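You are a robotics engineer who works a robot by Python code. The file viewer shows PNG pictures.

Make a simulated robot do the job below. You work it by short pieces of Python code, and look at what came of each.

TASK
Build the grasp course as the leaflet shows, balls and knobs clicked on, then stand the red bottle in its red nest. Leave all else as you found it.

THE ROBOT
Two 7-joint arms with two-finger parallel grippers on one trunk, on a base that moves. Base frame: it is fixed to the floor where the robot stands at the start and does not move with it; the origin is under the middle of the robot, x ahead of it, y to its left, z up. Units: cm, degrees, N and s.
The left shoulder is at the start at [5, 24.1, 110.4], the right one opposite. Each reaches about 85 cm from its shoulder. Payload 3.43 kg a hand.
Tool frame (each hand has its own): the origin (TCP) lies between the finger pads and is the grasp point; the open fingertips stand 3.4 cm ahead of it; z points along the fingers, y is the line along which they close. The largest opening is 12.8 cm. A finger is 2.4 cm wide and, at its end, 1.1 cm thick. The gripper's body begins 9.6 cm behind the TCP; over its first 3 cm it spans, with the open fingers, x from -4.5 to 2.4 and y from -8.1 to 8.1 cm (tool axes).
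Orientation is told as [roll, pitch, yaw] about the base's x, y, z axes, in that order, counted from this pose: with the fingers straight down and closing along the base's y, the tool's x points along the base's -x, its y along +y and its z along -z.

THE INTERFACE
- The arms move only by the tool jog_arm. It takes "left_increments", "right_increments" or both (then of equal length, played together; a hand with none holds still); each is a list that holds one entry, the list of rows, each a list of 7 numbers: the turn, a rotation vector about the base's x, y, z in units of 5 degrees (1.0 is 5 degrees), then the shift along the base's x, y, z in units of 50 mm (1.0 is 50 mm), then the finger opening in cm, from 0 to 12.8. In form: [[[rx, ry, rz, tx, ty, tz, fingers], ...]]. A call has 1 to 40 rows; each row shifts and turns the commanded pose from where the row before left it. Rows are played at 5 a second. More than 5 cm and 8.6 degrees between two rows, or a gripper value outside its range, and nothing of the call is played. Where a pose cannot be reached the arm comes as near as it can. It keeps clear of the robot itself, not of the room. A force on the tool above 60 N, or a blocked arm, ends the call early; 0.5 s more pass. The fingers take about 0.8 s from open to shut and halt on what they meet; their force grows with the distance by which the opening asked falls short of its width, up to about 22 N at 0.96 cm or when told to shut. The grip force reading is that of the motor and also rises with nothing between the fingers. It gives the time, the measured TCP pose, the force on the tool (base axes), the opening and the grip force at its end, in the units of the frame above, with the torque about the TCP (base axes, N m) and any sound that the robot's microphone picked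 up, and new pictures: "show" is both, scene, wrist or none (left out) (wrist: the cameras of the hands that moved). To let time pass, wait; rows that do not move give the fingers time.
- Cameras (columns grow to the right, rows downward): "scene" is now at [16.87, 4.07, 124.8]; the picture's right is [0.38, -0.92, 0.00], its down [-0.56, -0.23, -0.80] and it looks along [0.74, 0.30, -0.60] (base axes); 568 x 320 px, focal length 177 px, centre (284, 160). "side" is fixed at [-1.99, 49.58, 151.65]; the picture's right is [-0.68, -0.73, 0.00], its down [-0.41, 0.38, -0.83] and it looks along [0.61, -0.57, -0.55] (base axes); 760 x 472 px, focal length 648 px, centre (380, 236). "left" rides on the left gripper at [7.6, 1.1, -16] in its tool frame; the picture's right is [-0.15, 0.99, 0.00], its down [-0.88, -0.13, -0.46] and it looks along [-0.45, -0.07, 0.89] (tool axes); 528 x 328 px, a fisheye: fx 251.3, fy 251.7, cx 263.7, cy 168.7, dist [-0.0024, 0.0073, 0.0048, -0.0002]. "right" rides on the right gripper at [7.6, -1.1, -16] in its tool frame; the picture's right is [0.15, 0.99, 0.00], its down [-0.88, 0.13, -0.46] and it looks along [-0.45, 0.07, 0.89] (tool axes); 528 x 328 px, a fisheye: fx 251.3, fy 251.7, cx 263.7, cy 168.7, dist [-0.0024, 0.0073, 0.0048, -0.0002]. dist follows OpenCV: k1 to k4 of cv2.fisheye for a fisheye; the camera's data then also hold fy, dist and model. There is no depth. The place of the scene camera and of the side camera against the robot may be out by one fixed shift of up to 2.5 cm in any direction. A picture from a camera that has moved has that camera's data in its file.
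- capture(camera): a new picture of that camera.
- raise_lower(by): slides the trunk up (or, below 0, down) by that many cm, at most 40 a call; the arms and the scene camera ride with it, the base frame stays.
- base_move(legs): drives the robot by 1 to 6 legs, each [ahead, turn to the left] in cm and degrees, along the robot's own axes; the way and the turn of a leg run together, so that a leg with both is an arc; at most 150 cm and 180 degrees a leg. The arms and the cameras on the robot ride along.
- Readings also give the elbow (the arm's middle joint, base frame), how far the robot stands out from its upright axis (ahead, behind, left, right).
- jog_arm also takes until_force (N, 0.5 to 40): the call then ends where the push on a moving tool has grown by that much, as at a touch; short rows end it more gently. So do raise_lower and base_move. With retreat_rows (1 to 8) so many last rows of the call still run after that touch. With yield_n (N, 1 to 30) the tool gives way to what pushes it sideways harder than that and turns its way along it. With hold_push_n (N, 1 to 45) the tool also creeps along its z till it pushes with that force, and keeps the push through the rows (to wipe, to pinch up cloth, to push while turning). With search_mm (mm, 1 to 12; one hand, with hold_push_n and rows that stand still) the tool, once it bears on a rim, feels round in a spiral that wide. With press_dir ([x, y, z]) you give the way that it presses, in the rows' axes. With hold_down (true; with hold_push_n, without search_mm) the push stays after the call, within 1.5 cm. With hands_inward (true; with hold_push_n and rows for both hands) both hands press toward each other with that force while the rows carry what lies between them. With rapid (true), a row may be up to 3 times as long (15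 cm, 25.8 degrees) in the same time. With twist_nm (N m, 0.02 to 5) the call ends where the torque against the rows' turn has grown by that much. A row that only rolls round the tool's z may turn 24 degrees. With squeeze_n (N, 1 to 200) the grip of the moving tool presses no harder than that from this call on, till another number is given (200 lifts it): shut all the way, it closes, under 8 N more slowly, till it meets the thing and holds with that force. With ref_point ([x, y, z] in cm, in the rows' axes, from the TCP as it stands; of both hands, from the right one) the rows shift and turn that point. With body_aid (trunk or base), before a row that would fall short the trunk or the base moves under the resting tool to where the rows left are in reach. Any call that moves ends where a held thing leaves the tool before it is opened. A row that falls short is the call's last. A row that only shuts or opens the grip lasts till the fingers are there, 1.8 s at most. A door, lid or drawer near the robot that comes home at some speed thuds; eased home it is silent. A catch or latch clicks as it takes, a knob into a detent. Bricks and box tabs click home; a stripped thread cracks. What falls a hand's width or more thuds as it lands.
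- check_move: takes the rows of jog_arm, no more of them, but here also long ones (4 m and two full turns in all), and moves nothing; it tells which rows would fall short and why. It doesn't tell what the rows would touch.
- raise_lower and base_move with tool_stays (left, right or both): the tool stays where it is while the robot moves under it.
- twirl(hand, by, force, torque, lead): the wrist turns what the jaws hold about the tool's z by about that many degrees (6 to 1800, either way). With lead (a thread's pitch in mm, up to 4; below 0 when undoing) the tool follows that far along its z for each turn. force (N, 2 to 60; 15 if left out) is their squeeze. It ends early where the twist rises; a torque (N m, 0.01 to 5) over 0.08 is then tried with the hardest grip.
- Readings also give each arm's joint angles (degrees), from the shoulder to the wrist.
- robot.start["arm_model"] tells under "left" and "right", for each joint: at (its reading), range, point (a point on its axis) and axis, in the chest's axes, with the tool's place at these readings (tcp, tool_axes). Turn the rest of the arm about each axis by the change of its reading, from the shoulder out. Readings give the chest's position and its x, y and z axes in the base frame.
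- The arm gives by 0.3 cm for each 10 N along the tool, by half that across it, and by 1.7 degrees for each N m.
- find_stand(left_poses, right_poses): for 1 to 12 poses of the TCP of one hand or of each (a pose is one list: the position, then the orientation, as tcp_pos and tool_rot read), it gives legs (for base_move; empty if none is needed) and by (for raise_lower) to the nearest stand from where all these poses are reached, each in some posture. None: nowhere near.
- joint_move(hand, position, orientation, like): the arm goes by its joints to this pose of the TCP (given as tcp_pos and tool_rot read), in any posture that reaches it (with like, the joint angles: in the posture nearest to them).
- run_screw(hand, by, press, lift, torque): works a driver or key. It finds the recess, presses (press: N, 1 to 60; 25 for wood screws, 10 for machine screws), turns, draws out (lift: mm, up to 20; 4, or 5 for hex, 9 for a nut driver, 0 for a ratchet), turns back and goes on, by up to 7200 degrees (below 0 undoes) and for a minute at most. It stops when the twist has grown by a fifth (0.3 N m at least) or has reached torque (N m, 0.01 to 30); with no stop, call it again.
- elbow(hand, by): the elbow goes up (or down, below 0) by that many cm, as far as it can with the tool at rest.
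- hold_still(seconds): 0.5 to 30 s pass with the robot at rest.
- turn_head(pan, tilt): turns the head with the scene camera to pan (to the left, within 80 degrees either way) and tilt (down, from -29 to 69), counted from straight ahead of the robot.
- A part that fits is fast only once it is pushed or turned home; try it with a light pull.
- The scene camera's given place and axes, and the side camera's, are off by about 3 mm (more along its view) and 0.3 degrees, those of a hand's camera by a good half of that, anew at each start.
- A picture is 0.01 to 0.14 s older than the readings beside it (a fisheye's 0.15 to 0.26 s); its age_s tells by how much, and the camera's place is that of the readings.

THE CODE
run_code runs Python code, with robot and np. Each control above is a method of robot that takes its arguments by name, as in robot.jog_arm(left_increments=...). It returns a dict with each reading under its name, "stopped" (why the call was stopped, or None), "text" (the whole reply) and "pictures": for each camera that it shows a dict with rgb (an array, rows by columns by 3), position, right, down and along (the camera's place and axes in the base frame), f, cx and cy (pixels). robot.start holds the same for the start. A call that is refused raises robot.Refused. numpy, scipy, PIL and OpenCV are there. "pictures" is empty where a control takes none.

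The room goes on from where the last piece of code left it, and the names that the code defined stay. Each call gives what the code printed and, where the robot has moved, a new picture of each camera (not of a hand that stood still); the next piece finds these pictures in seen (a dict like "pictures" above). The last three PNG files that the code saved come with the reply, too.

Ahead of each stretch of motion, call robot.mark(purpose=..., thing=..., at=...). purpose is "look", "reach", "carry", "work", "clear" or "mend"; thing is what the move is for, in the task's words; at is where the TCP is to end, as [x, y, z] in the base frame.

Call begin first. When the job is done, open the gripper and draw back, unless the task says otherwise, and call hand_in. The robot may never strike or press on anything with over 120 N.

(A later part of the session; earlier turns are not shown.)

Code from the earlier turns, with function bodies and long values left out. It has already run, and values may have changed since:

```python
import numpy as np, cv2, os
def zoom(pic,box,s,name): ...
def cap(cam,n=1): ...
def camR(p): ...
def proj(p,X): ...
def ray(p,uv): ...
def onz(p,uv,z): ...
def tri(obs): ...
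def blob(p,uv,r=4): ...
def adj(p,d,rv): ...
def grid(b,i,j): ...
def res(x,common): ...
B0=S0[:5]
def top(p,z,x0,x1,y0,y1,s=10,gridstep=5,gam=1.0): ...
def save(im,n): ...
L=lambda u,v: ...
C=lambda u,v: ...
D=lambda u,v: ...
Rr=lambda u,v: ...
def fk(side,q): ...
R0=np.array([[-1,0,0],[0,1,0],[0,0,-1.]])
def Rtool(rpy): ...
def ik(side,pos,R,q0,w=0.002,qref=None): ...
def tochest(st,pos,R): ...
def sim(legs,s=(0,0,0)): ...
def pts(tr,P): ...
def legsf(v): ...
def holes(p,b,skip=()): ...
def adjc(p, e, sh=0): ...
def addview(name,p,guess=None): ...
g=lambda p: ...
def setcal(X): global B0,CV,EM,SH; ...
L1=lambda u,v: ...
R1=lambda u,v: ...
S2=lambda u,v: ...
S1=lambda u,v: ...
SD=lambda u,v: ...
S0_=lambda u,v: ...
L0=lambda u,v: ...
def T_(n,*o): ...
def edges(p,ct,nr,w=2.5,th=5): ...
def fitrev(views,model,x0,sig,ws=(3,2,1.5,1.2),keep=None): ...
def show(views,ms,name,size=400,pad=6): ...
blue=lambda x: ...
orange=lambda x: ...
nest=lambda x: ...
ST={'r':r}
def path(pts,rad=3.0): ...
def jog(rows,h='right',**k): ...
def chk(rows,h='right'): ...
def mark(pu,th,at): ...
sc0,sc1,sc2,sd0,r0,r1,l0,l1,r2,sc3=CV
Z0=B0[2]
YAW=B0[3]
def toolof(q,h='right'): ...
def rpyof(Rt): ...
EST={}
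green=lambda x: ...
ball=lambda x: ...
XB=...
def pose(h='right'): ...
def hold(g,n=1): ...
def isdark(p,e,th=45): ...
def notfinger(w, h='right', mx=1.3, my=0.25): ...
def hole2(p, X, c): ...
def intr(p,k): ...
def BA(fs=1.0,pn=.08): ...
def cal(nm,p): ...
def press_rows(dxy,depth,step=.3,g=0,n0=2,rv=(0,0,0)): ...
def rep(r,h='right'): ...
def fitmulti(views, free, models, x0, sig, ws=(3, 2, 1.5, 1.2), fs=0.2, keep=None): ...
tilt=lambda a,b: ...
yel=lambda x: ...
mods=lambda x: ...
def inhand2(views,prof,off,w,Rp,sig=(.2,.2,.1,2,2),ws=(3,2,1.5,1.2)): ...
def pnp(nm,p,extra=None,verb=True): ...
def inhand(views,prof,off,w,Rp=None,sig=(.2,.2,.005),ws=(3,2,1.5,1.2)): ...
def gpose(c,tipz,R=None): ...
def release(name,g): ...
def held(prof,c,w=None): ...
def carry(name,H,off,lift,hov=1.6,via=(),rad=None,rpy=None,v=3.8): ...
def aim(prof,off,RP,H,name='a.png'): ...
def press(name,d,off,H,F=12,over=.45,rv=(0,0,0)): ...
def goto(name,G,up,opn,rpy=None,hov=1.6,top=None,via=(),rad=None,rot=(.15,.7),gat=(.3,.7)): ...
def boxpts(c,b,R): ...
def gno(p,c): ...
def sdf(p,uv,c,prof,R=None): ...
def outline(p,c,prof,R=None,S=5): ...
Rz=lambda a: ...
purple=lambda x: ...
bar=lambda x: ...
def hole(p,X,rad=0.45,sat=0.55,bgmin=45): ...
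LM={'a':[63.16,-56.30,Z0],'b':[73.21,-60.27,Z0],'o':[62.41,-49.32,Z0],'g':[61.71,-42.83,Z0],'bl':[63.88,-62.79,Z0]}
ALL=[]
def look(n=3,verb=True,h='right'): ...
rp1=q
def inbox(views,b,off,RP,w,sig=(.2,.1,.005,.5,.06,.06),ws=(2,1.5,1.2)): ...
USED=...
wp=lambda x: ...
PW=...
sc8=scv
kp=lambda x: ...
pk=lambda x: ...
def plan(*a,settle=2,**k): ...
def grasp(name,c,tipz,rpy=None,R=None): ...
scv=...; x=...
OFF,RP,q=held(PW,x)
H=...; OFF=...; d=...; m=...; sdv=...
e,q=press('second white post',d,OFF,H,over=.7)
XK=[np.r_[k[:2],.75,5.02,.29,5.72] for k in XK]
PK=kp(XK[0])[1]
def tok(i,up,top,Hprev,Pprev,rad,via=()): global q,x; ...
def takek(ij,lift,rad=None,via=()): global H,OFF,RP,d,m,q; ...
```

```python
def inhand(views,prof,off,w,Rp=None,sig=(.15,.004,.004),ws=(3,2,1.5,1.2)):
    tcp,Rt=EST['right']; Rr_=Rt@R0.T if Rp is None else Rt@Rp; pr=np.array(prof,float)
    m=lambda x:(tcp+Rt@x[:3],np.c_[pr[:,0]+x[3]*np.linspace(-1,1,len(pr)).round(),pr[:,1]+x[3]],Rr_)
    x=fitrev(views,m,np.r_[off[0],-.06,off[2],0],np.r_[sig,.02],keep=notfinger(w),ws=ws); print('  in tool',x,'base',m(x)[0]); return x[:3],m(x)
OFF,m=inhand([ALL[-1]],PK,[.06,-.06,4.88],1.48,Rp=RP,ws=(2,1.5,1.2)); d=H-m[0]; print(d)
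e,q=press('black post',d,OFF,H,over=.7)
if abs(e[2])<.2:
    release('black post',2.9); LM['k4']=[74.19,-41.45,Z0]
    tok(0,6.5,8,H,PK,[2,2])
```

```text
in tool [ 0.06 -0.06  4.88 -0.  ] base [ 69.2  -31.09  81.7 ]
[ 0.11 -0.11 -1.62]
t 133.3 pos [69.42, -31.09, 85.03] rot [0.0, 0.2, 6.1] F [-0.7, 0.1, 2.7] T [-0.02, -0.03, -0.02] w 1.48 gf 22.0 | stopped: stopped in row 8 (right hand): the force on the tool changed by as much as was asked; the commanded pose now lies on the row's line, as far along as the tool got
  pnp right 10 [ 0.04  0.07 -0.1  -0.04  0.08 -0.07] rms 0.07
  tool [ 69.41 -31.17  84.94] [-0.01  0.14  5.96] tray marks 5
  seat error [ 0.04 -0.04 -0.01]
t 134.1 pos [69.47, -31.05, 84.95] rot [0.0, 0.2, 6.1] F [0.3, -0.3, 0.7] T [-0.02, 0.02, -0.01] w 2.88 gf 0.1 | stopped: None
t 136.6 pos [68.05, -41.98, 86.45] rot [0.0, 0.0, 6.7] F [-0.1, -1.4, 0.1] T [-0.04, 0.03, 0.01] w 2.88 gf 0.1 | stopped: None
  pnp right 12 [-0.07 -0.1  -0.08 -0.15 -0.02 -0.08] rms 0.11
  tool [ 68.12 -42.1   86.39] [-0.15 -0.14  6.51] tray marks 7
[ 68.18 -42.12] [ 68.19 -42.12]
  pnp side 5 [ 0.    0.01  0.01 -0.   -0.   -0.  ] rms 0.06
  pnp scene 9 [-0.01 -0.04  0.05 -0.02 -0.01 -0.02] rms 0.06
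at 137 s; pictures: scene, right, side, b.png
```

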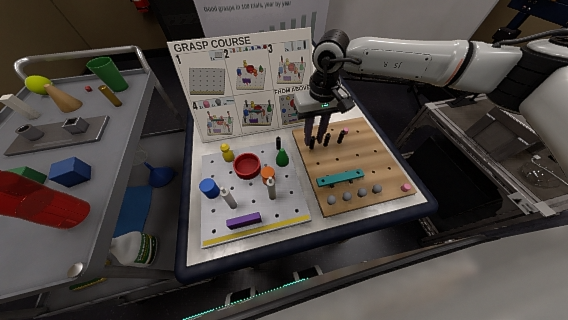

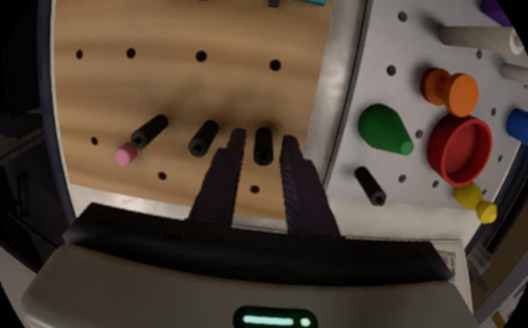

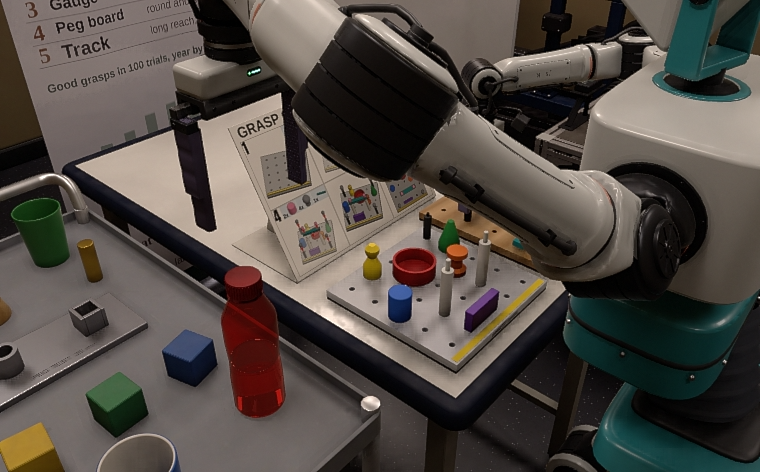

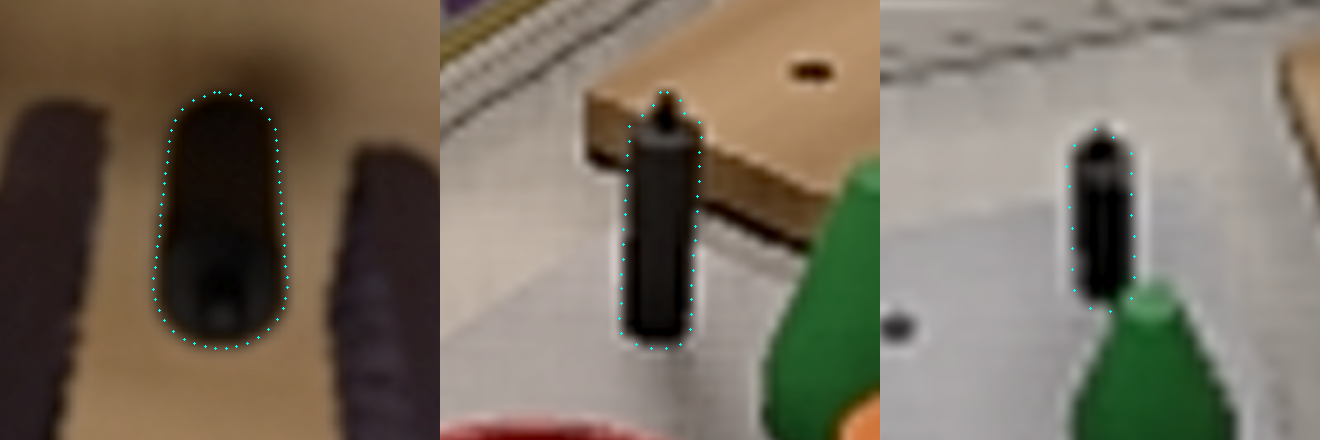

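```python
takek((0,0),9.5,rad=[4,3])
```

```text
t 137.8 pos [68.31, -41.97, 85.2] rot [0.1, -0.1, 6.0] F [0.7, 0.2, 0.4] T [0.05, -0.02, 0.02] w 1.45 gf 21.6 | stopped: None
  pnp right 11 [-0.11 -0.12  0.05 -0.11  0.04 -0.06] rms 0.12
  tool [ 68.23 -42.1   85.  ] [-0.12 -0.19  5.99] tray marks 6
  in tool [ 0.07 -0.06  4.93  0.01] base [ 68.18 -42.18  80.08]
t 141.7 pos [66.95, -9.52, 86.55] rot [0.2, 0.4, 6.5] F [-0.5, -0.8, -0.5] T [-0.02, 0.02, 0.02] w 1.45 gf 21.8 | stopped: None
  pnp right 4 [ 0.    0.12  0.01  0.02  0.01 -0.11] rms 0.11
  tool [66.95 -9.51 86.61] [0.29 0.41 6.49] tray marks 0
  in tool [ 0.07 -0.06  4.93  0.  ] base [66.85 -9.56 81.68]
  to go [ 0.11 -0.12 -1.61] axis [ 0.64 -0.34]
at 142 s; pictures: scene, right, side, a.png
```

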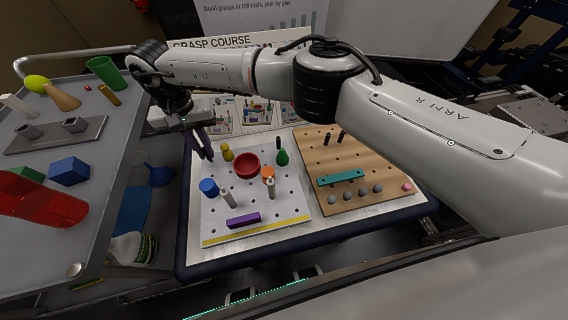

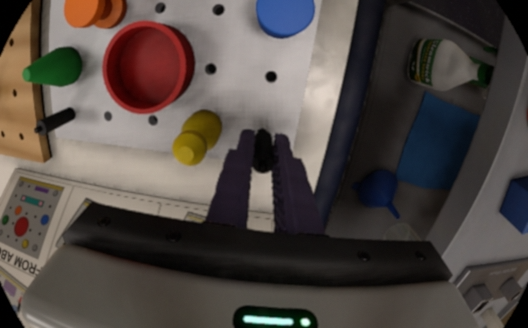

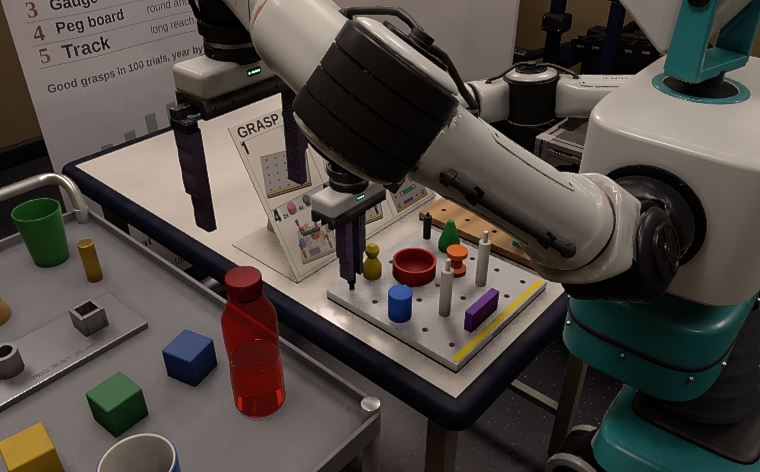

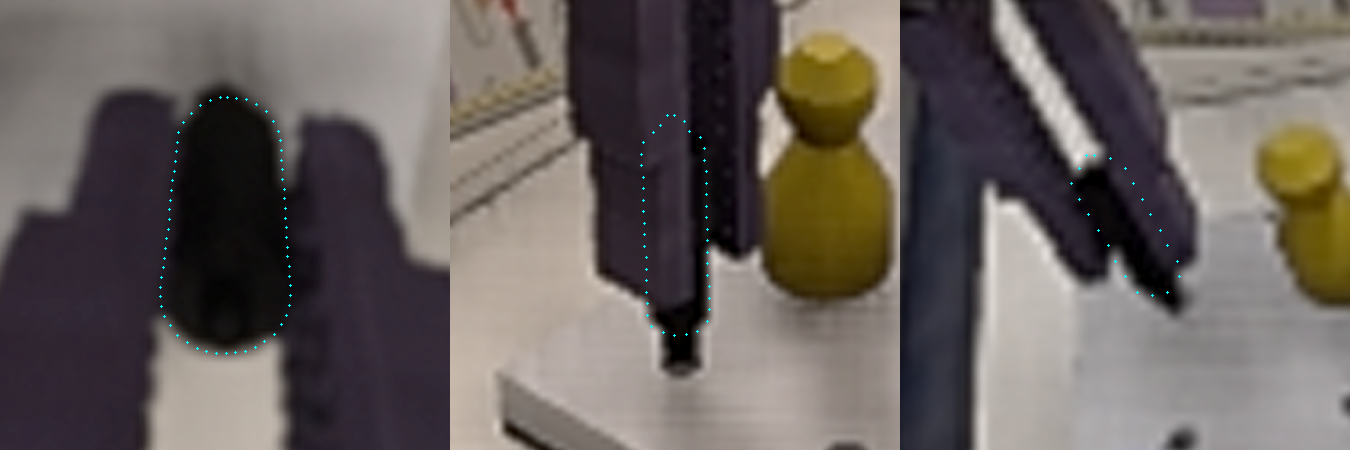

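```python
def press(name,d,off,H,F=12,over=.7,level=True):
    tcp,Rt=EST['right']; rv=np.zeros(3)
    if level:
        rv=np.cross(-Rt[:,2],[0,0,1.]); d=d-np.cross(rv,Rt@off); rv=np.degrees(rv)
    mark('work',name,tcp+d); jog(press_rows(d[:2],-d[2]+over,rv=rv),until_force=F)
    q=look(); tcp,Rt=EST['right']; e=tcp+Rt@off-H; print('  seat error',e); return e,q
e,q=press('black post',d,OFF,H)
if abs(e[2])<.2:
    release('black post',2.7); LM['k1']=[68.19,-42.12,Z0]
    tok(1,7.5,8.5,H,PK,[2.2,2.2])
```

```text
t 144.1 pos [67.06, -9.59, 84.96] rot [0.2, 0.0, 6.6] F [-1.0, -0.9, 3.3] T [-0.08, -0.01, 0.0] w 1.45 gf 21.7 | stopped: stopped in row 8 (right hand): the force on the tool changed by as much as was asked; the commanded pose now lies on the row's line, as far along as the tool got
  pnp right 3 [ 0.03  0.08 -0.02 -0.01 -0.02 -0.04] rms 0.07
  tool [67.04 -9.61 85.  ] [ 0.18 -0.14  6.47] tray marks 0
  seat error [ 0.04  0.02 -0.  ]
t 144.8 pos [67.04, -9.57, 84.93] rot [0.1, 0.0, 6.6] F [0.3, 0.9, 0.1] T [0.02, -0.01, 0.01] w 2.68 gf 0.0 | stopped: None
t 148.7 pos [68.81, -47.08, 86.39] rot [-0.3, 0.2, 6.1] F [-0.3, 0.6, -0.1] T [0.02, 0.05, 0.02] w 2.86 gf 0.2 | stopped: None
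  pnp right 11 [-0.13 -0.12 -0.06 -0.14 -0.09 -0.06] rms 0.1
  tool [ 68.73 -47.26  86.39] [-0.34  0.07  6.03] tray marks 7
[ 68.72 -47.1 ] [ 68.74 -47.11]
  pnp side 4 [ 0.   -0.    0.    0.01 -0.01 -0.01] rms 0.04
  pnp scene 8 [-0.   -0.04  0.02 -0.02  0.   -0.02] rms 0.08
at 149 s; pictures: scene, right, side, b.png
```

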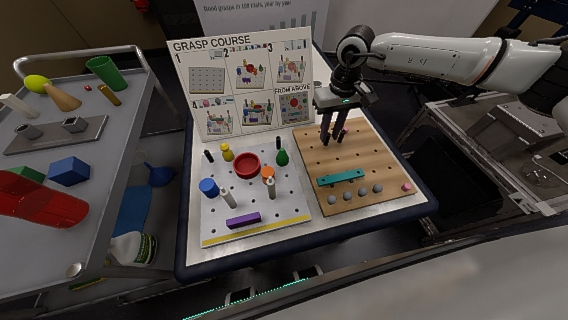

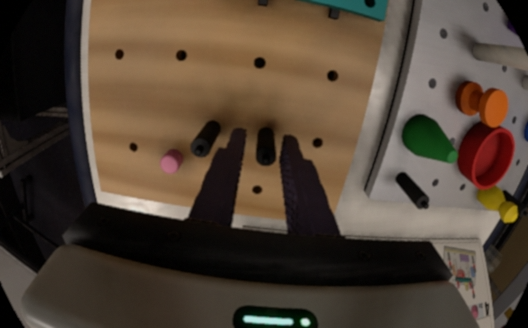

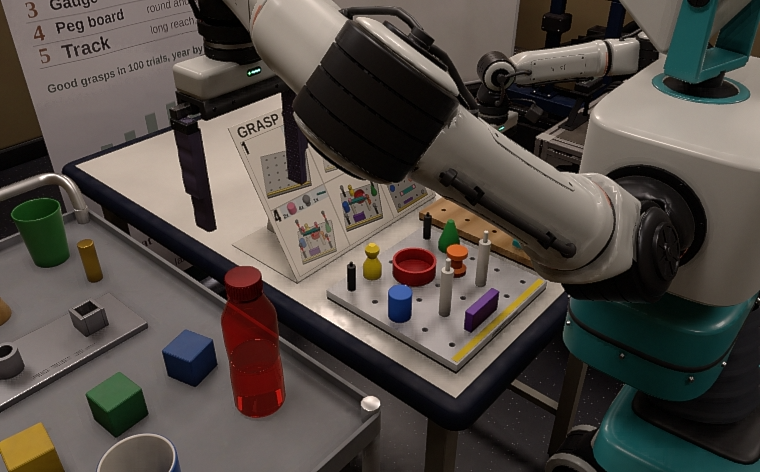

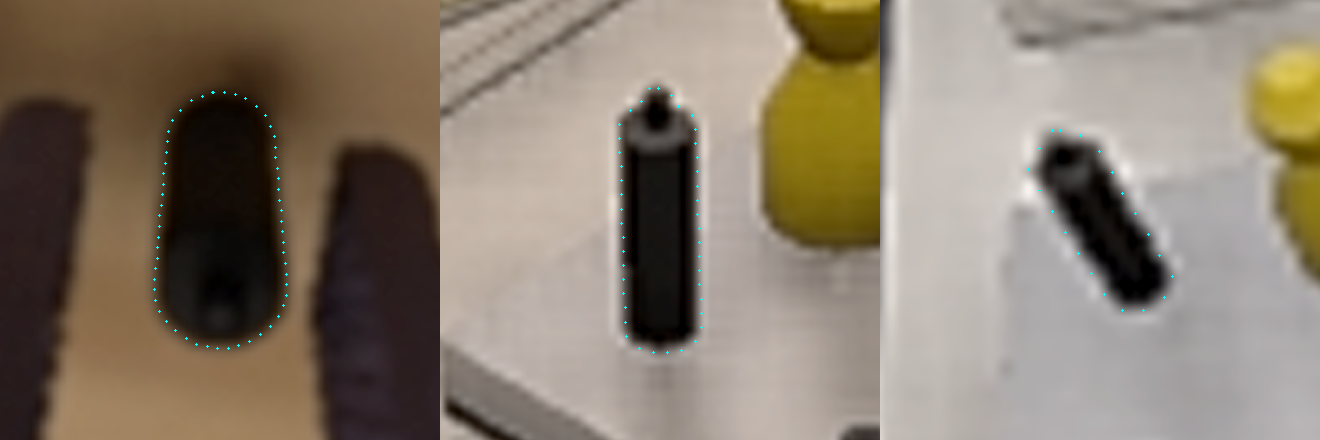

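```python
takek((4,0),14,rad=[8,4])
```

```text
t 150.1 pos [68.72, -46.97, 84.9] rot [0.1, 0.3, 6.5] F [-0.7, 0.7, -0.4] T [0.02, 0.02, 0.01] w 1.44 gf 22.4 | stopped: None
  pnp right 9 [ 0.   -0.03 -0.07 -0.15 -0.07 -0.02] rms 0.09
  tool [ 68.71 -47.06  85.01] [0.05 0.03 6.39] tray marks 6
  in tool [-0.04 -0.06  4.94  0.02] base [ 68.75 -47.11  80.08]
t 154.8 pos [45.42, -11.88, 86.64] rot [0.1, 0.3, 6.5] F [-0.1, 0.1, -0.8] T [0.02, -0.01, 0.01] w 1.44 gf 21.5 | stopped: None
  pnp right 4 [-0.12  0.18  0.09 -0.02  0.04  0.02] rms 0.52
  tool [ 45.27 -11.77  86.75] [0.14 0.15 6.49] tray marks 0
  in tool [-0.06 -0.06  4.94 -0.  ] base [ 45.32 -11.81  81.81]
  to go [ 0.11 -0.21 -1.73] axis [ 0.13 -0.08]
at 155 s; pictures: scene, right, side, a.png
```

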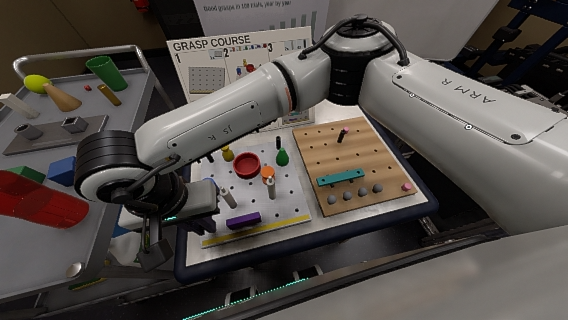

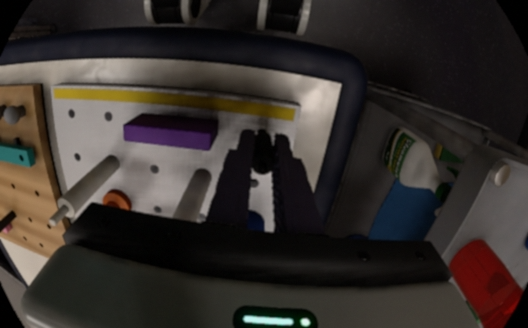

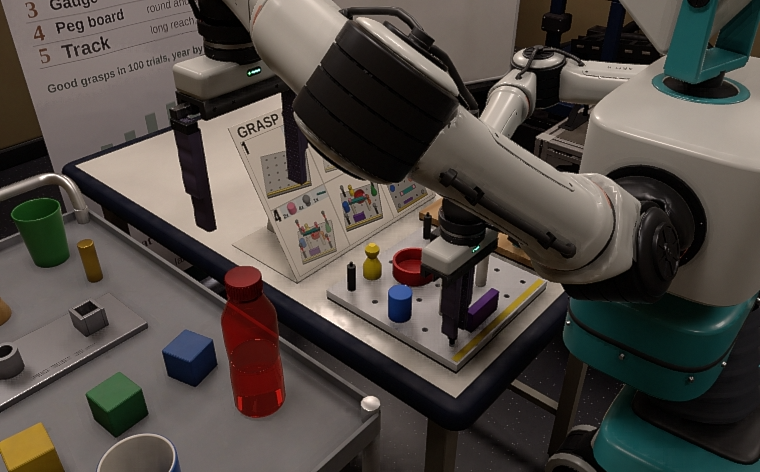

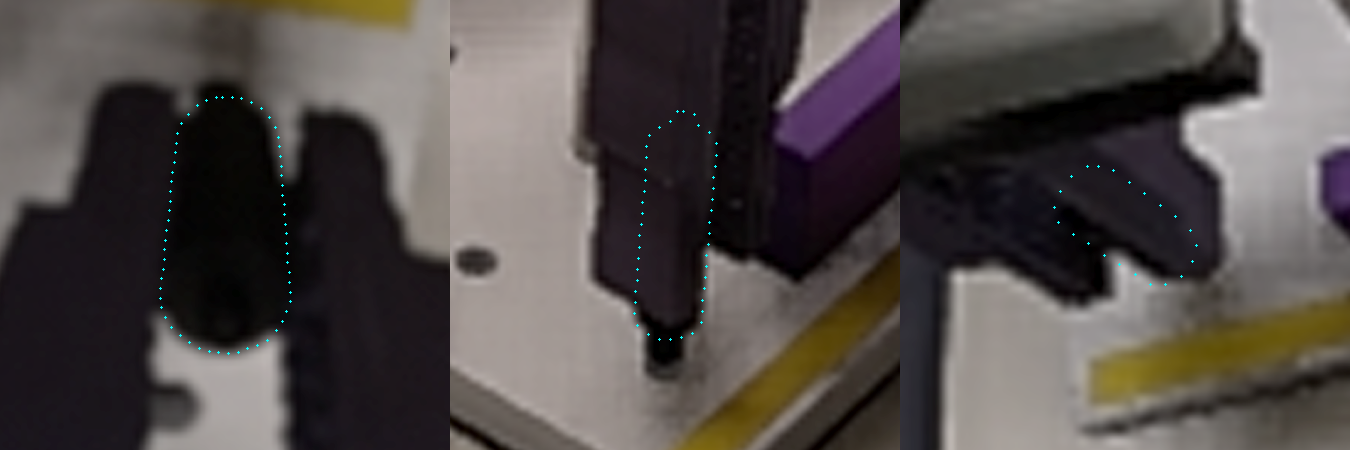

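```python
q=ALL[-1]; o=holes(q,B0,USED)
for k,c in o.items(): print(k,c,c-proj(q,grid(B0,*k))[0])
ex=[(grid(B0,*k),blob(q,uv,4)) for k,uv in {(4,4):(71,114),(4,3):(108,116),(3,4):(77,156),(3,2):(154,169)}.items()]
for X_,c in ex: print(c-proj(q,X_)[0])
U_=USED; USED={(i,j) for i in range(5) for j in range(5)}; raw=cap('right',4); q=pnp('right',raw,extra=ex); USED=U_
EST['right']=toolof(q); print(EST['right'][0]); OFF,m=inhand([q],PK,OFF,1.44,Rp=RP,ws=(2,1.5,1.2)); print(H-m[0])
x3,o_,V_=fitmulti([q],[0],lambda x:[((grid(B0,4,1)+grid(B0,4,2))/2,dict(lx=1.5,ly=7.82,z0=0,z1=4.02),Rz(YAW))],[0.],[1.],ws=(2,1.5),fs=.15); print('shift by wall',o_)
```

```text
(3, 2) [152.28 168.65] [-1.46  0.03]
(3, 4) [ 77.02 156.52] [0.06 0.13]
(4, 3) [107.98 116.  ] [ 0.14 -0.09]
(4, 4) [ 71.15 113.13] [-0.01 -0.03]
[ 0.03 -0.03]
[ 0.16 -0.1 ]
[0.07 0.08]
[0.31 0.  ]
  pnp right 4 [-0.08  0.12  0.04  0.01  0.01 -0.02] rms 0.02
[ 45.31 -11.83  86.7 ]
  in tool [-0.06 -0.06  4.94 -0.  ] base [ 45.37 -11.87  81.76]
[ 0.06 -0.16 -1.68]
shift by wall [-0.04 -0.02  0.18]
at 155 s; pictures: none, as the robot has not moved
```

```python
d=H-m[0]
e,q=press('black post',d,OFF,H)
if abs(e[2])<.2:
    release('black post',2.7); LM['k2']=[68.73,-47.11,Z0]
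    tok(2,12,11,H,PK,[4,4.5])
```

```text
t 157.1 pos [45.36, -11.89, 85.01] rot [0.2, 0.3, 6.5] F [-0.5, 0.5, 1.5] T [-0.02, -0.01, 0.0] w 1.44 gf 22.3 | stopped: stopped in row 8 (right hand): the force on the tool changed by as much as was asked; the commanded pose now lies on the row's line, as far along as the tool got
  pnp right 3 [-0.15  0.    0.08 -0.01  0.01 -0.03] rms 0.04
  tool [ 45.39 -11.94  85.  ] [0.15 0.07 6.48] tray marks 0
  seat error [ 0.02  0.05 -0.01]
t 157.8 pos [45.34, -11.91, 85.01] rot [0.0, -0.3, 6.4] F [0.2, 0.1, -0.6] T [0.01, 0.0, 0.02] w 2.65 gf 0.0 | stopped: None
t 162.5 pos [69.37, -52.11, 86.43] rot [0.1, -0.2, 5.9] F [-0.2, 0.5, -0.5] T [-0.01, -0.01, 0.04] w 2.87 gf 0.0 | stopped: None
  pnp right 9 [-0.01 -0.08  0.04 -0.02 -0.06  0.01] rms 0.08
  tool [ 69.42 -52.15  86.43] [-0.11 -0.42  5.9 ] tray marks 9
[ 69.29 -52.1 ] [ 69.3  -52.09]
  pnp side 4 [ 0.01 -0.    0.    0.01 -0.01 -0.01] rms 0.04
  pnp scene 8 [ 0.01 -0.04  0.01 -0.03 -0.01 -0.03] rms 0.05
at 163 s; pictures: scene, right, side, b.png
```

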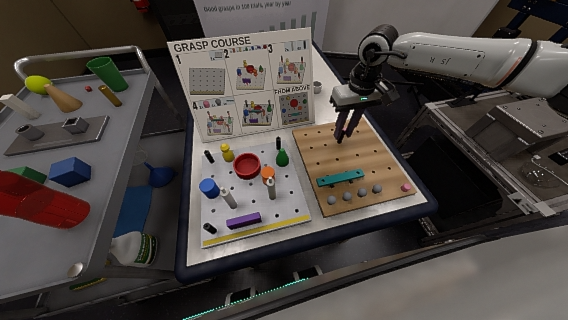

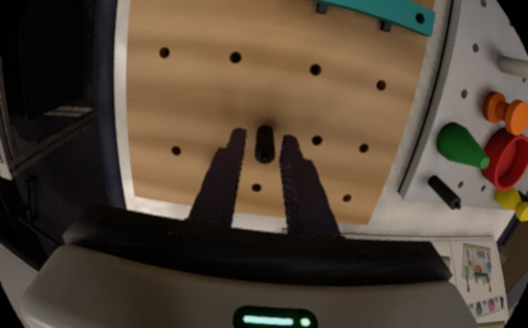

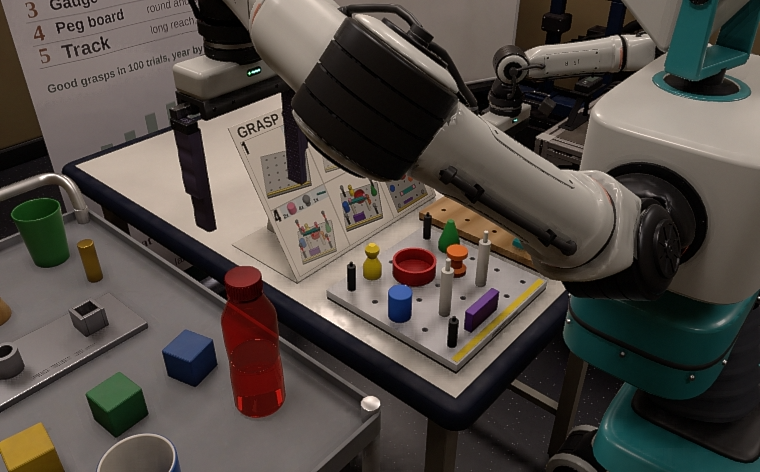

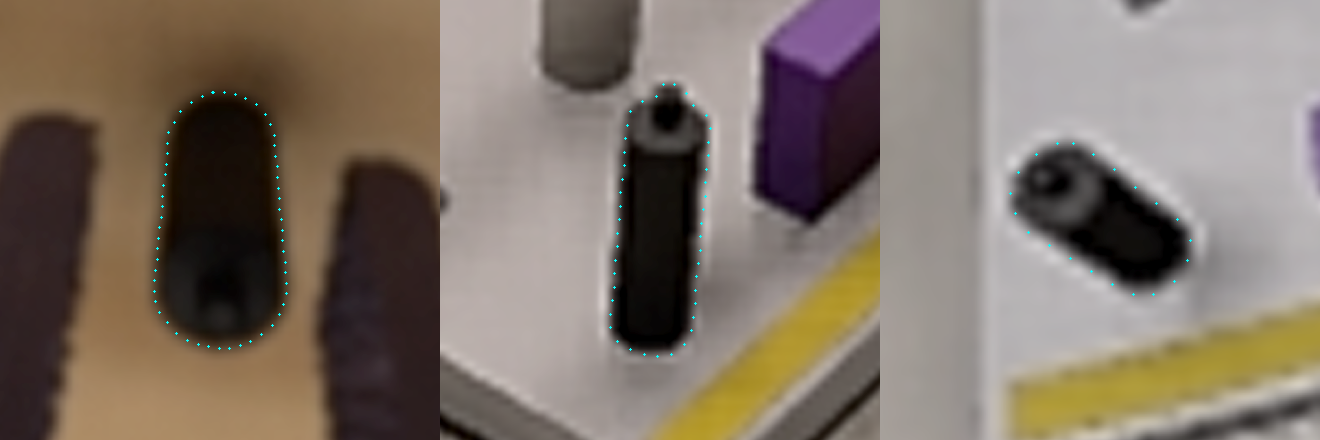

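```python
takek((4,4),5.5,rad=[3,3])
```

```text
t 163.9 pos [69.25, -51.96, 85.04] rot [0.2, 0.4, 6.5] F [0.1, 0.9, 0.1] T [-0.02, 0.02, 0.07] w 1.47 gf 22.2 | stopped: None
  pnp right 11 [-0.2  -0.11  0.09 -0.16 -0.03 -0.11] rms 0.1
  tool [ 69.3  -52.11  84.96] [-0.01  0.09  6.39] tray marks 8
  in tool [ 0.01 -0.06  4.88 -0.  ] base [ 69.29 -52.17  80.08]
t 167.2 pos [47.75, -33.27, 86.62] rot [0.0, 0.4, 6.4] F [1.1, 0.2, -0.1] T [-0.02, 0.04, 0.03] w 1.47 gf 21.6 | stopped: None
  pnp right 3 [ 0.01 -0.11 -0.19 -0.02  0.01 -0.11] rms 0.03
  tool [ 47.74 -33.42  86.52] [0.12 0.19 6.39] tray marks 0
  in tool [-0.01 -0.06  4.88 -0.  ] base [ 47.74 -33.48  81.64]
  to go [ 0.04 -0.07 -1.56] axis [ 0.11 -0.12]
at 167 s; pictures: scene, right, side, a.png
```

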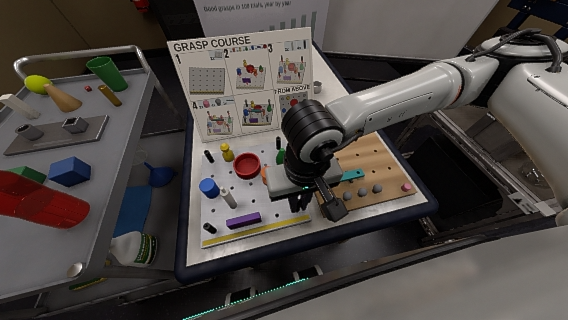

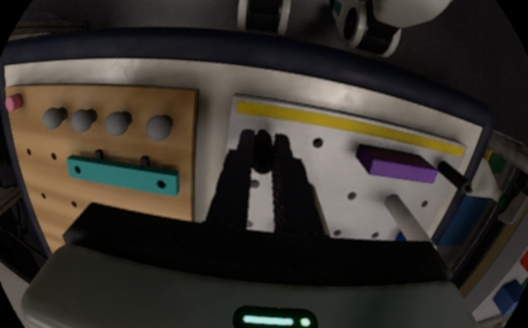

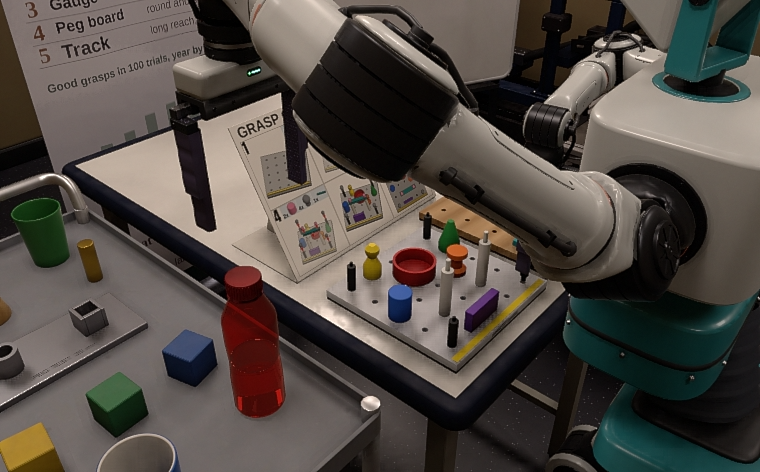

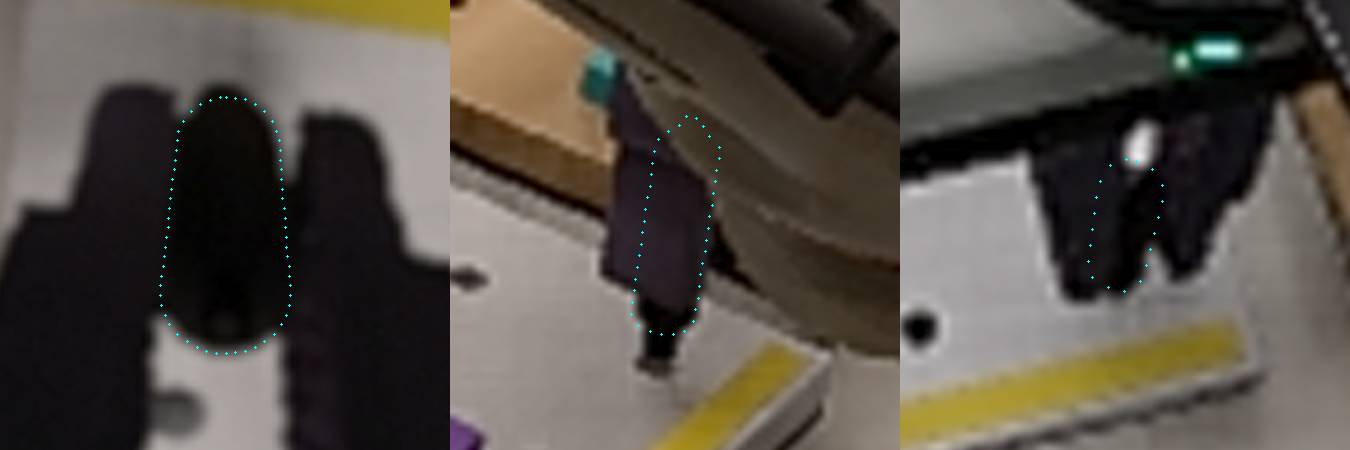

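```python
rk4=ALL[-1]
XB=[fitrev([rk4,rp1,sd0,sc8],ball,b_,[.1,.1,.1,.05,.05],ws=(1.5,1.2,1)) for b_ in XB]; print(np.array(XB))
e,q=press('black post',d,OFF,H)
RB=[0,0,-42]; RTB=Rtool(RB)
def toball(i,up,top,rad,Hprev,Pprev,via=()):
    global x,q
    goto('grey ball',gpose(XB[i],.7,RTB),up,3.7,rpy=RB,top=Z0+top+3.4,hov=1.5,rad=rad,via=via,rot=(.25,.75))
    q=look(); x=fitrev([q],ball,XB[i],[.3,.3]+[.001]*3,keep=notfinger(3.7),ws=(3,2,1.5,1.2)); print(x[:2],XB[i][:2])
    sdv=pnp('side',cap('side',3)); scv=pnp('scene',cap('scene',3))
    save(np.hstack([show([q],ball(x),None,440,14),show([sdv,scv],Pprev if Hprev is None else (Hprev,Pprev),None,440,10)]),'b.png')
if abs(e[2])<.2:
    release('black post',2.9); LM['k3']=[69.3,-52.09,Z0]
    toball(0,6.2,6.5,[1.8,2.5],H,PK)
```

```text
[[ 48.82 -42.98   1.87   1.19   0.74]
 [ 49.34 -47.49   1.82   1.18   0.77]
 [ 49.79 -51.9    1.9    1.18   0.72]
 [ 50.29 -56.52   1.83   1.2    0.78]]
t 169.6 pos [47.76, -33.47, 84.92] rot [-0.1, -0.2, 6.0] F [-0.7, 0.6, 0.6] T [0.02, 0.0, 0.0] w 1.47 gf 21.5 | stopped: stopped in row 8 (right hand): the force on the tool changed by as much as was asked; the commanded pose now lies on the row's line, as far along as the tool got
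  pnp right 4 [-0.01  0.05 -0.02 -0.07 -0.01 -0.04] rms 0.03
  tool [ 47.78 -33.45  84.89] [-0.08 -0.25  5.92] tray marks 1
  seat error [ 0.04  0.03 -0.07]
t 170.2 pos [47.76, -33.48, 84.92] rot [-0.1, -0.2, 6.0] F [0.2, 0.7, -1.0] T [0.0, 0.0, 0.03] w 2.97 gf 0.1 | stopped: None
t 173.3 pos [48.81, -42.93, 85.66] rot [-0.2, 0.4, -41.8] F [0.4, -0.4, 1.5] T [0.04, -0.01, -0.01] w 3.66 gf 0.1 | stopped: None
  pnp right 6 [-0.08 -0.1  -0.04 -0.06  0.04 -0.12] rms 0.08
  tool [ 48.77 -43.17  85.58] [ -0.16   0.39 -41.88] tray marks 0
[ 48.8  -42.98] [ 48.82 -42.98]
  pnp side 3 [ 0.   -0.    0.    0.   -0.01 -0.01] rms 0.03
  pnp scene 7 [ 0.   -0.04  0.02 -0.02 -0.   -0.02] rms 0.08
at 173 s; pictures: scene, right, side, b.png
```

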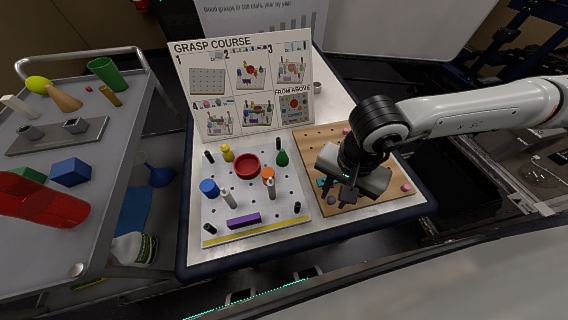

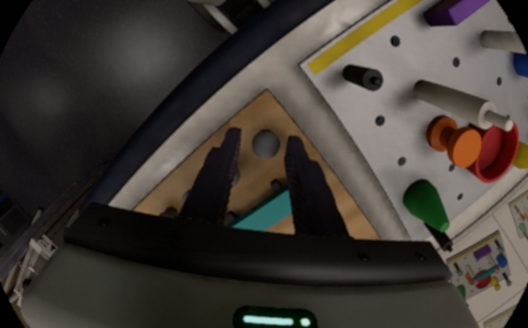

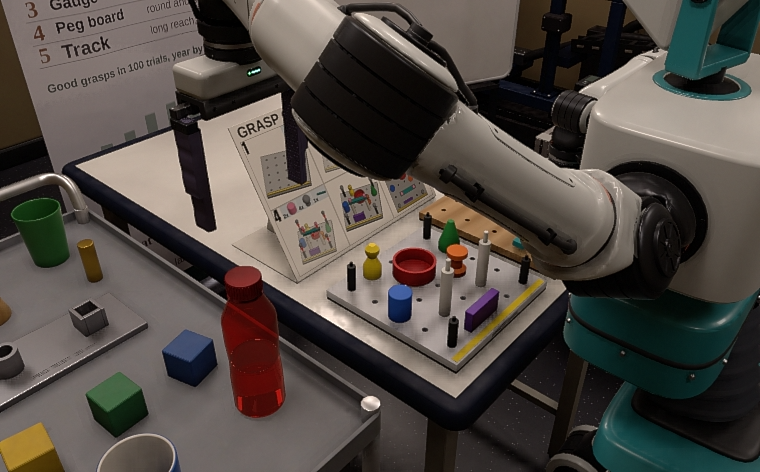

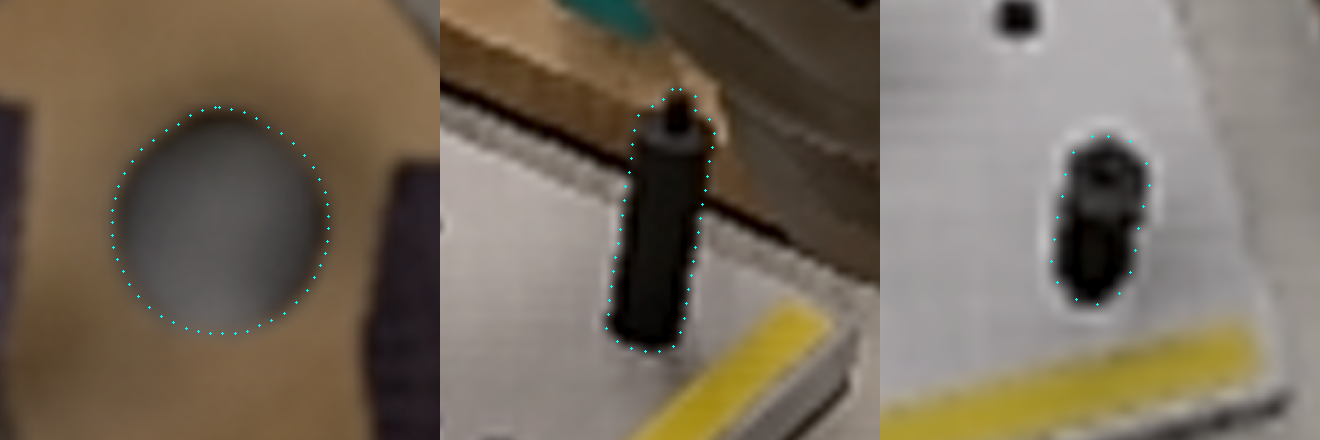

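```python
sd9,sc9=sdv,scv; rball1=q
kpt=lambda x:(np.array([x[0],x[1],Z0]),[(0,x[4]),(5.02,x[4]),(5.02,.29),(x[5],.29)],tilt(x[2],x[3]))
TIP={}
for ij,vs in {(4,4):[sd9,sc9,rball1],(4,0):[sd9,sc9,rk4],(0,0):[sd9,sc9],(0,4):[sd9,sc9,ALL[-12]]}.items():
    g_=grid(B0,*ij); xk=fitrev(vs,kpt,[g_[0],g_[1],0,0,.75,5.72],[.05,.05,1,1,.03,.1],ws=(1.5,1.2,1)); mm=kpt(xk); TIP[ij]=mm[0]+mm[2]@[0,0,5.02]; print(ij,xk-np.r_[g_[:2],0,0,0,0],'tip offset',TIP[ij]-g_)
PBL=ball([0,0,1.85,1.19,.76])[1]
def takeball(ij,lift,rad,via=()):
    global OFF,RP,q,H,m,d
    grasp('grey ball',x,.7,RB,RTB)
    OFF,RP,q=held(PBL,x)
    if 2.0<ST['r']['right_gripper_width']<2.6:
        H=grid(B0,*ij)+[0,0,5.02]; carry('grey ball',H,OFF,lift,hov=1.3,rad=rad,via=via,rpy=RB)
        OFF,m,d=aim(PBL,OFF,RP,H)
        sdv=pnp('side',cap('side',4),verb=False); scv=pnp('scene',cap('scene',3),verb=False); show([ALL[-1],sdv,scv],[m,(grid(B0,*ij),PK)],'a.png',500,8)
takeball((4,4),8,[3,1.4])
```

```text
(4, 4) [-0.01  0.03  0.19 -0.24  0.75  5.74] tip offset [-0.03  0.01  5.02]
(4, 0) [0.01 0.06 0.52 0.1  0.73 5.73] tip offset [0.02 0.01 5.02]
(0, 0) [-0.    0.    0.31 -1.14  0.49  5.99] tip offset [-0.1  -0.03  5.02]
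(0, 4) [ 0.07  0.    0.45 -0.51  0.75  5.72] tip offset [ 0.02 -0.04  5.02]
t 174.6 pos [48.88, -42.7, 84.26] rot [0.1, 0.0, -41.8] F [-0.1, 0.1, 0.2] T [-0.03, 0.04, 0.02] w 2.21 gf 22.2 | stopped: None
  pnp right 6 [ 0.01 -0.09 -0.04 -0.06  0.05 -0.12] rms 0.08
  tool [ 48.85 -42.91  84.16] [  0.09  -0.07 -41.86] tray marks 0
  in tool [-0.02 -0.06  4.09  0.01] base [ 48.83 -42.97  80.08]
t 177.1 pos [47.67, -33.3, 90.64] rot [0.1, 0.0, -41.8] F [0.3, -0.1, -0.4] T [-0.03, 0.0, 0.0] w 2.21 gf 22.2 | stopped: None
  pnp right 6 [-0.07 -0.12 -0.13  0.01  0.06 -0.04] rms 0.03
  tool [ 47.74 -33.47  90.58] [  0.01  -0.16 -41.86] tray marks 0
  in tool [ 0.   -0.09  4.09 -0.  ] base [ 47.69 -33.54  86.49]
  to go [ 0.09 -0.01 -1.39] axis [-0.01  0.12]
at 177 s; pictures: scene, right, side, a.png
```

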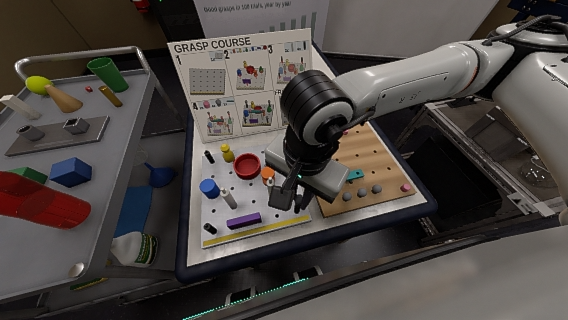

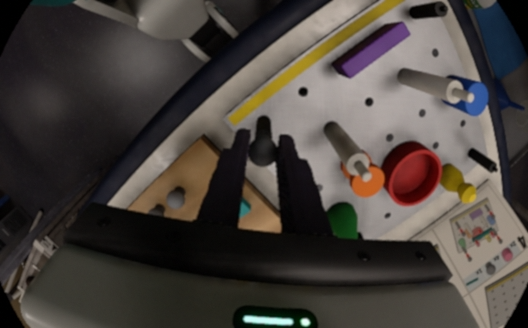

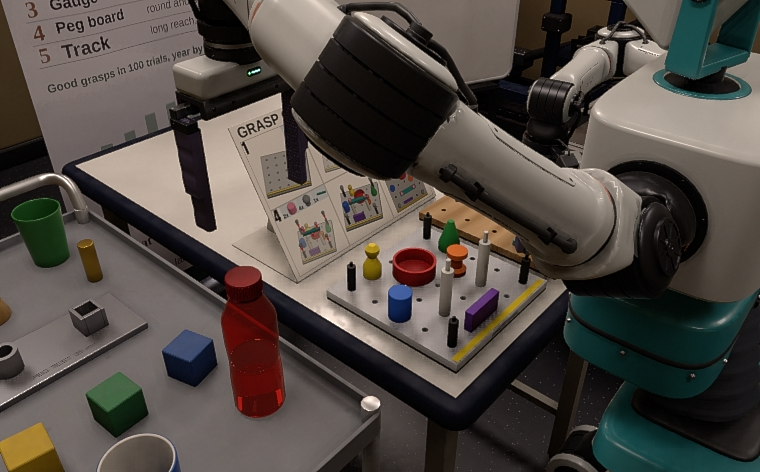

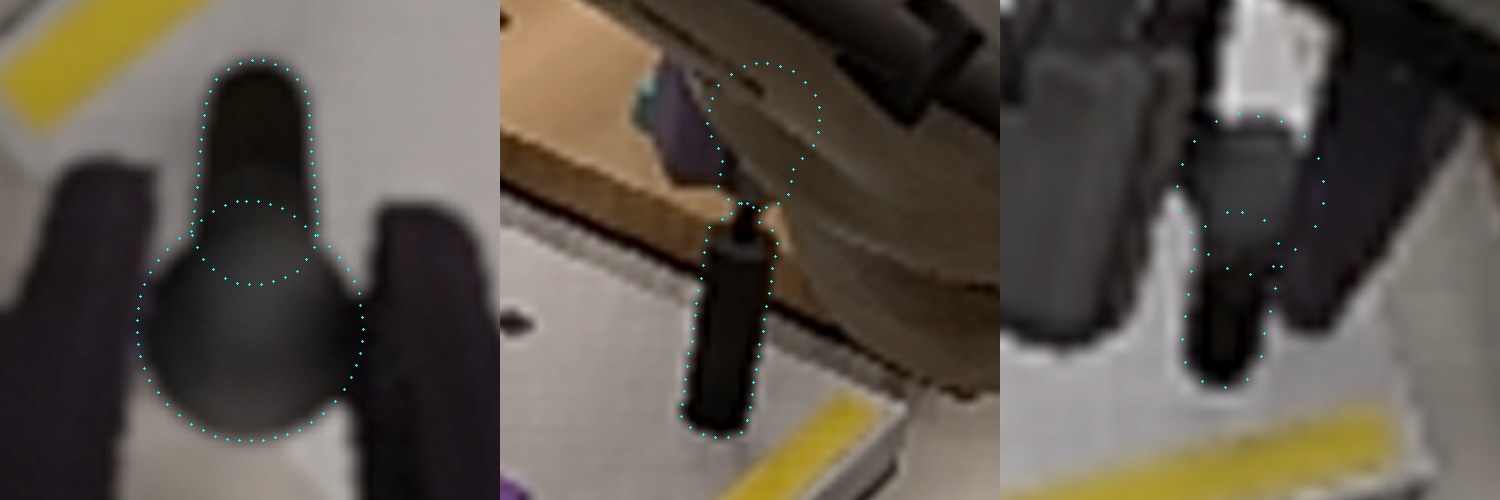

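```python
def snap(name,d,off,H,F=20,over=1.0,step=.2):
    tcp,Rt=EST['right']; mark('work',name,tcp+d); r=jog(press_rows(d[:2],-d[2]+over,step=step),until_force=F)
    q=look(); tcp,Rt=EST['right']; e=tcp+Rt@off-H; print('  seat error',e); return e,q,r
d=np.array([.07,-.02,-1.39])
e,q,r=snap('grey ball',d,OFF,H); print(r['text'])
x2,m2=inhand([q],PBL,OFF,2.2,Rp=RP,sig=(.15,.004,.004))
sdv=pnp('side',cap('side',4),verb=False); scv=pnp('scene',cap('scene',3),verb=False); show([q,sdv,scv],[(H,PBL),(grid(B0,4,4),PK)],'a.png',500,8)
```

```text
t 180.1 pos [47.97, -33.25, 89.26] rot [0.2, 0.0, -41.8] F [0.6, 1.1, 1.8] T [0.04, -0.05, 0.01] w 2.21 gf 22.5 | stopped: stopped in row 12 (right hand): the force on the tool changed by as much as was asked; the commanded pose now lies on the row's line, as far along as the tool got
   > heard: snap
  pnp right 6 [ 0.02 -0.11 -0.08 -0.06  0.06 -0.06] rms 0.07
  tool [ 47.98 -33.43  89.14] [  0.28   0.01 -41.83] tray marks 0
  seat error [ 0.15  0.07 -0.04]
clock: 180.1
left_tcp_pos: [55.63, 14.49, 115.54]
left_tool_rot: [0.0, 0.0, 7.6]
left_contact_force: [0.0, -0.8, -0.3]
left_torque: [0.03, -0.03, 0.0]
left_gripper_width: 12.81
left_finger_force: 0.0
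left_joint angles: [-24.8, 131.4, 38.3, 90.8, 127.2, -94.8, 25.0]
left_elbow: [26.84, 21.64, 135.56]
right_tcp_pos: [47.97, -33.25, 89.26]
right_tool_rot: [0.2, 0.0, -41.8]
right_contact_force: [0.6, 1.1, 1.8]
right_torque: [0.04, -0.05, 0.01]
right_gripper_width: 2.21
right_finger_force: 22.5
right_joint angles: [82.3, 36.4, -91.2, 133.5, -98.7, 89.9, -33.5]
right_elbow: [53.79, -62.84, 113.13]
right joints allow a turn about the tool's z of: [210.0, -140.0]
trunk travel left (down, up): [-33.8, 6.3]
robot x, y, heading: [17.38, -26.34, 7.6]
stands out: [47.6, 28.0, 53.8, 46.7]
chest position: [17.49, -26.39, 116.7]
chest axes: [[0.9913, 0.1319, 0.0002], [-0.1319, 0.9913, -0.0001], [-0.0002, 0.0, 1.0]]
head pan, tilt: [-15.1, 56.1]
heard: snap
stops so far: 1
stopped in row 12 (right hand): the force on the tool changed by as much as was asked; the commanded pose now lies on the row's line, as far along as the tool got
  in tool [-0.02 -0.09  4.09  0.01] base [ 47.95 -33.5   85.05]
at 180 s; pictures: scene, right, side, a.png
```

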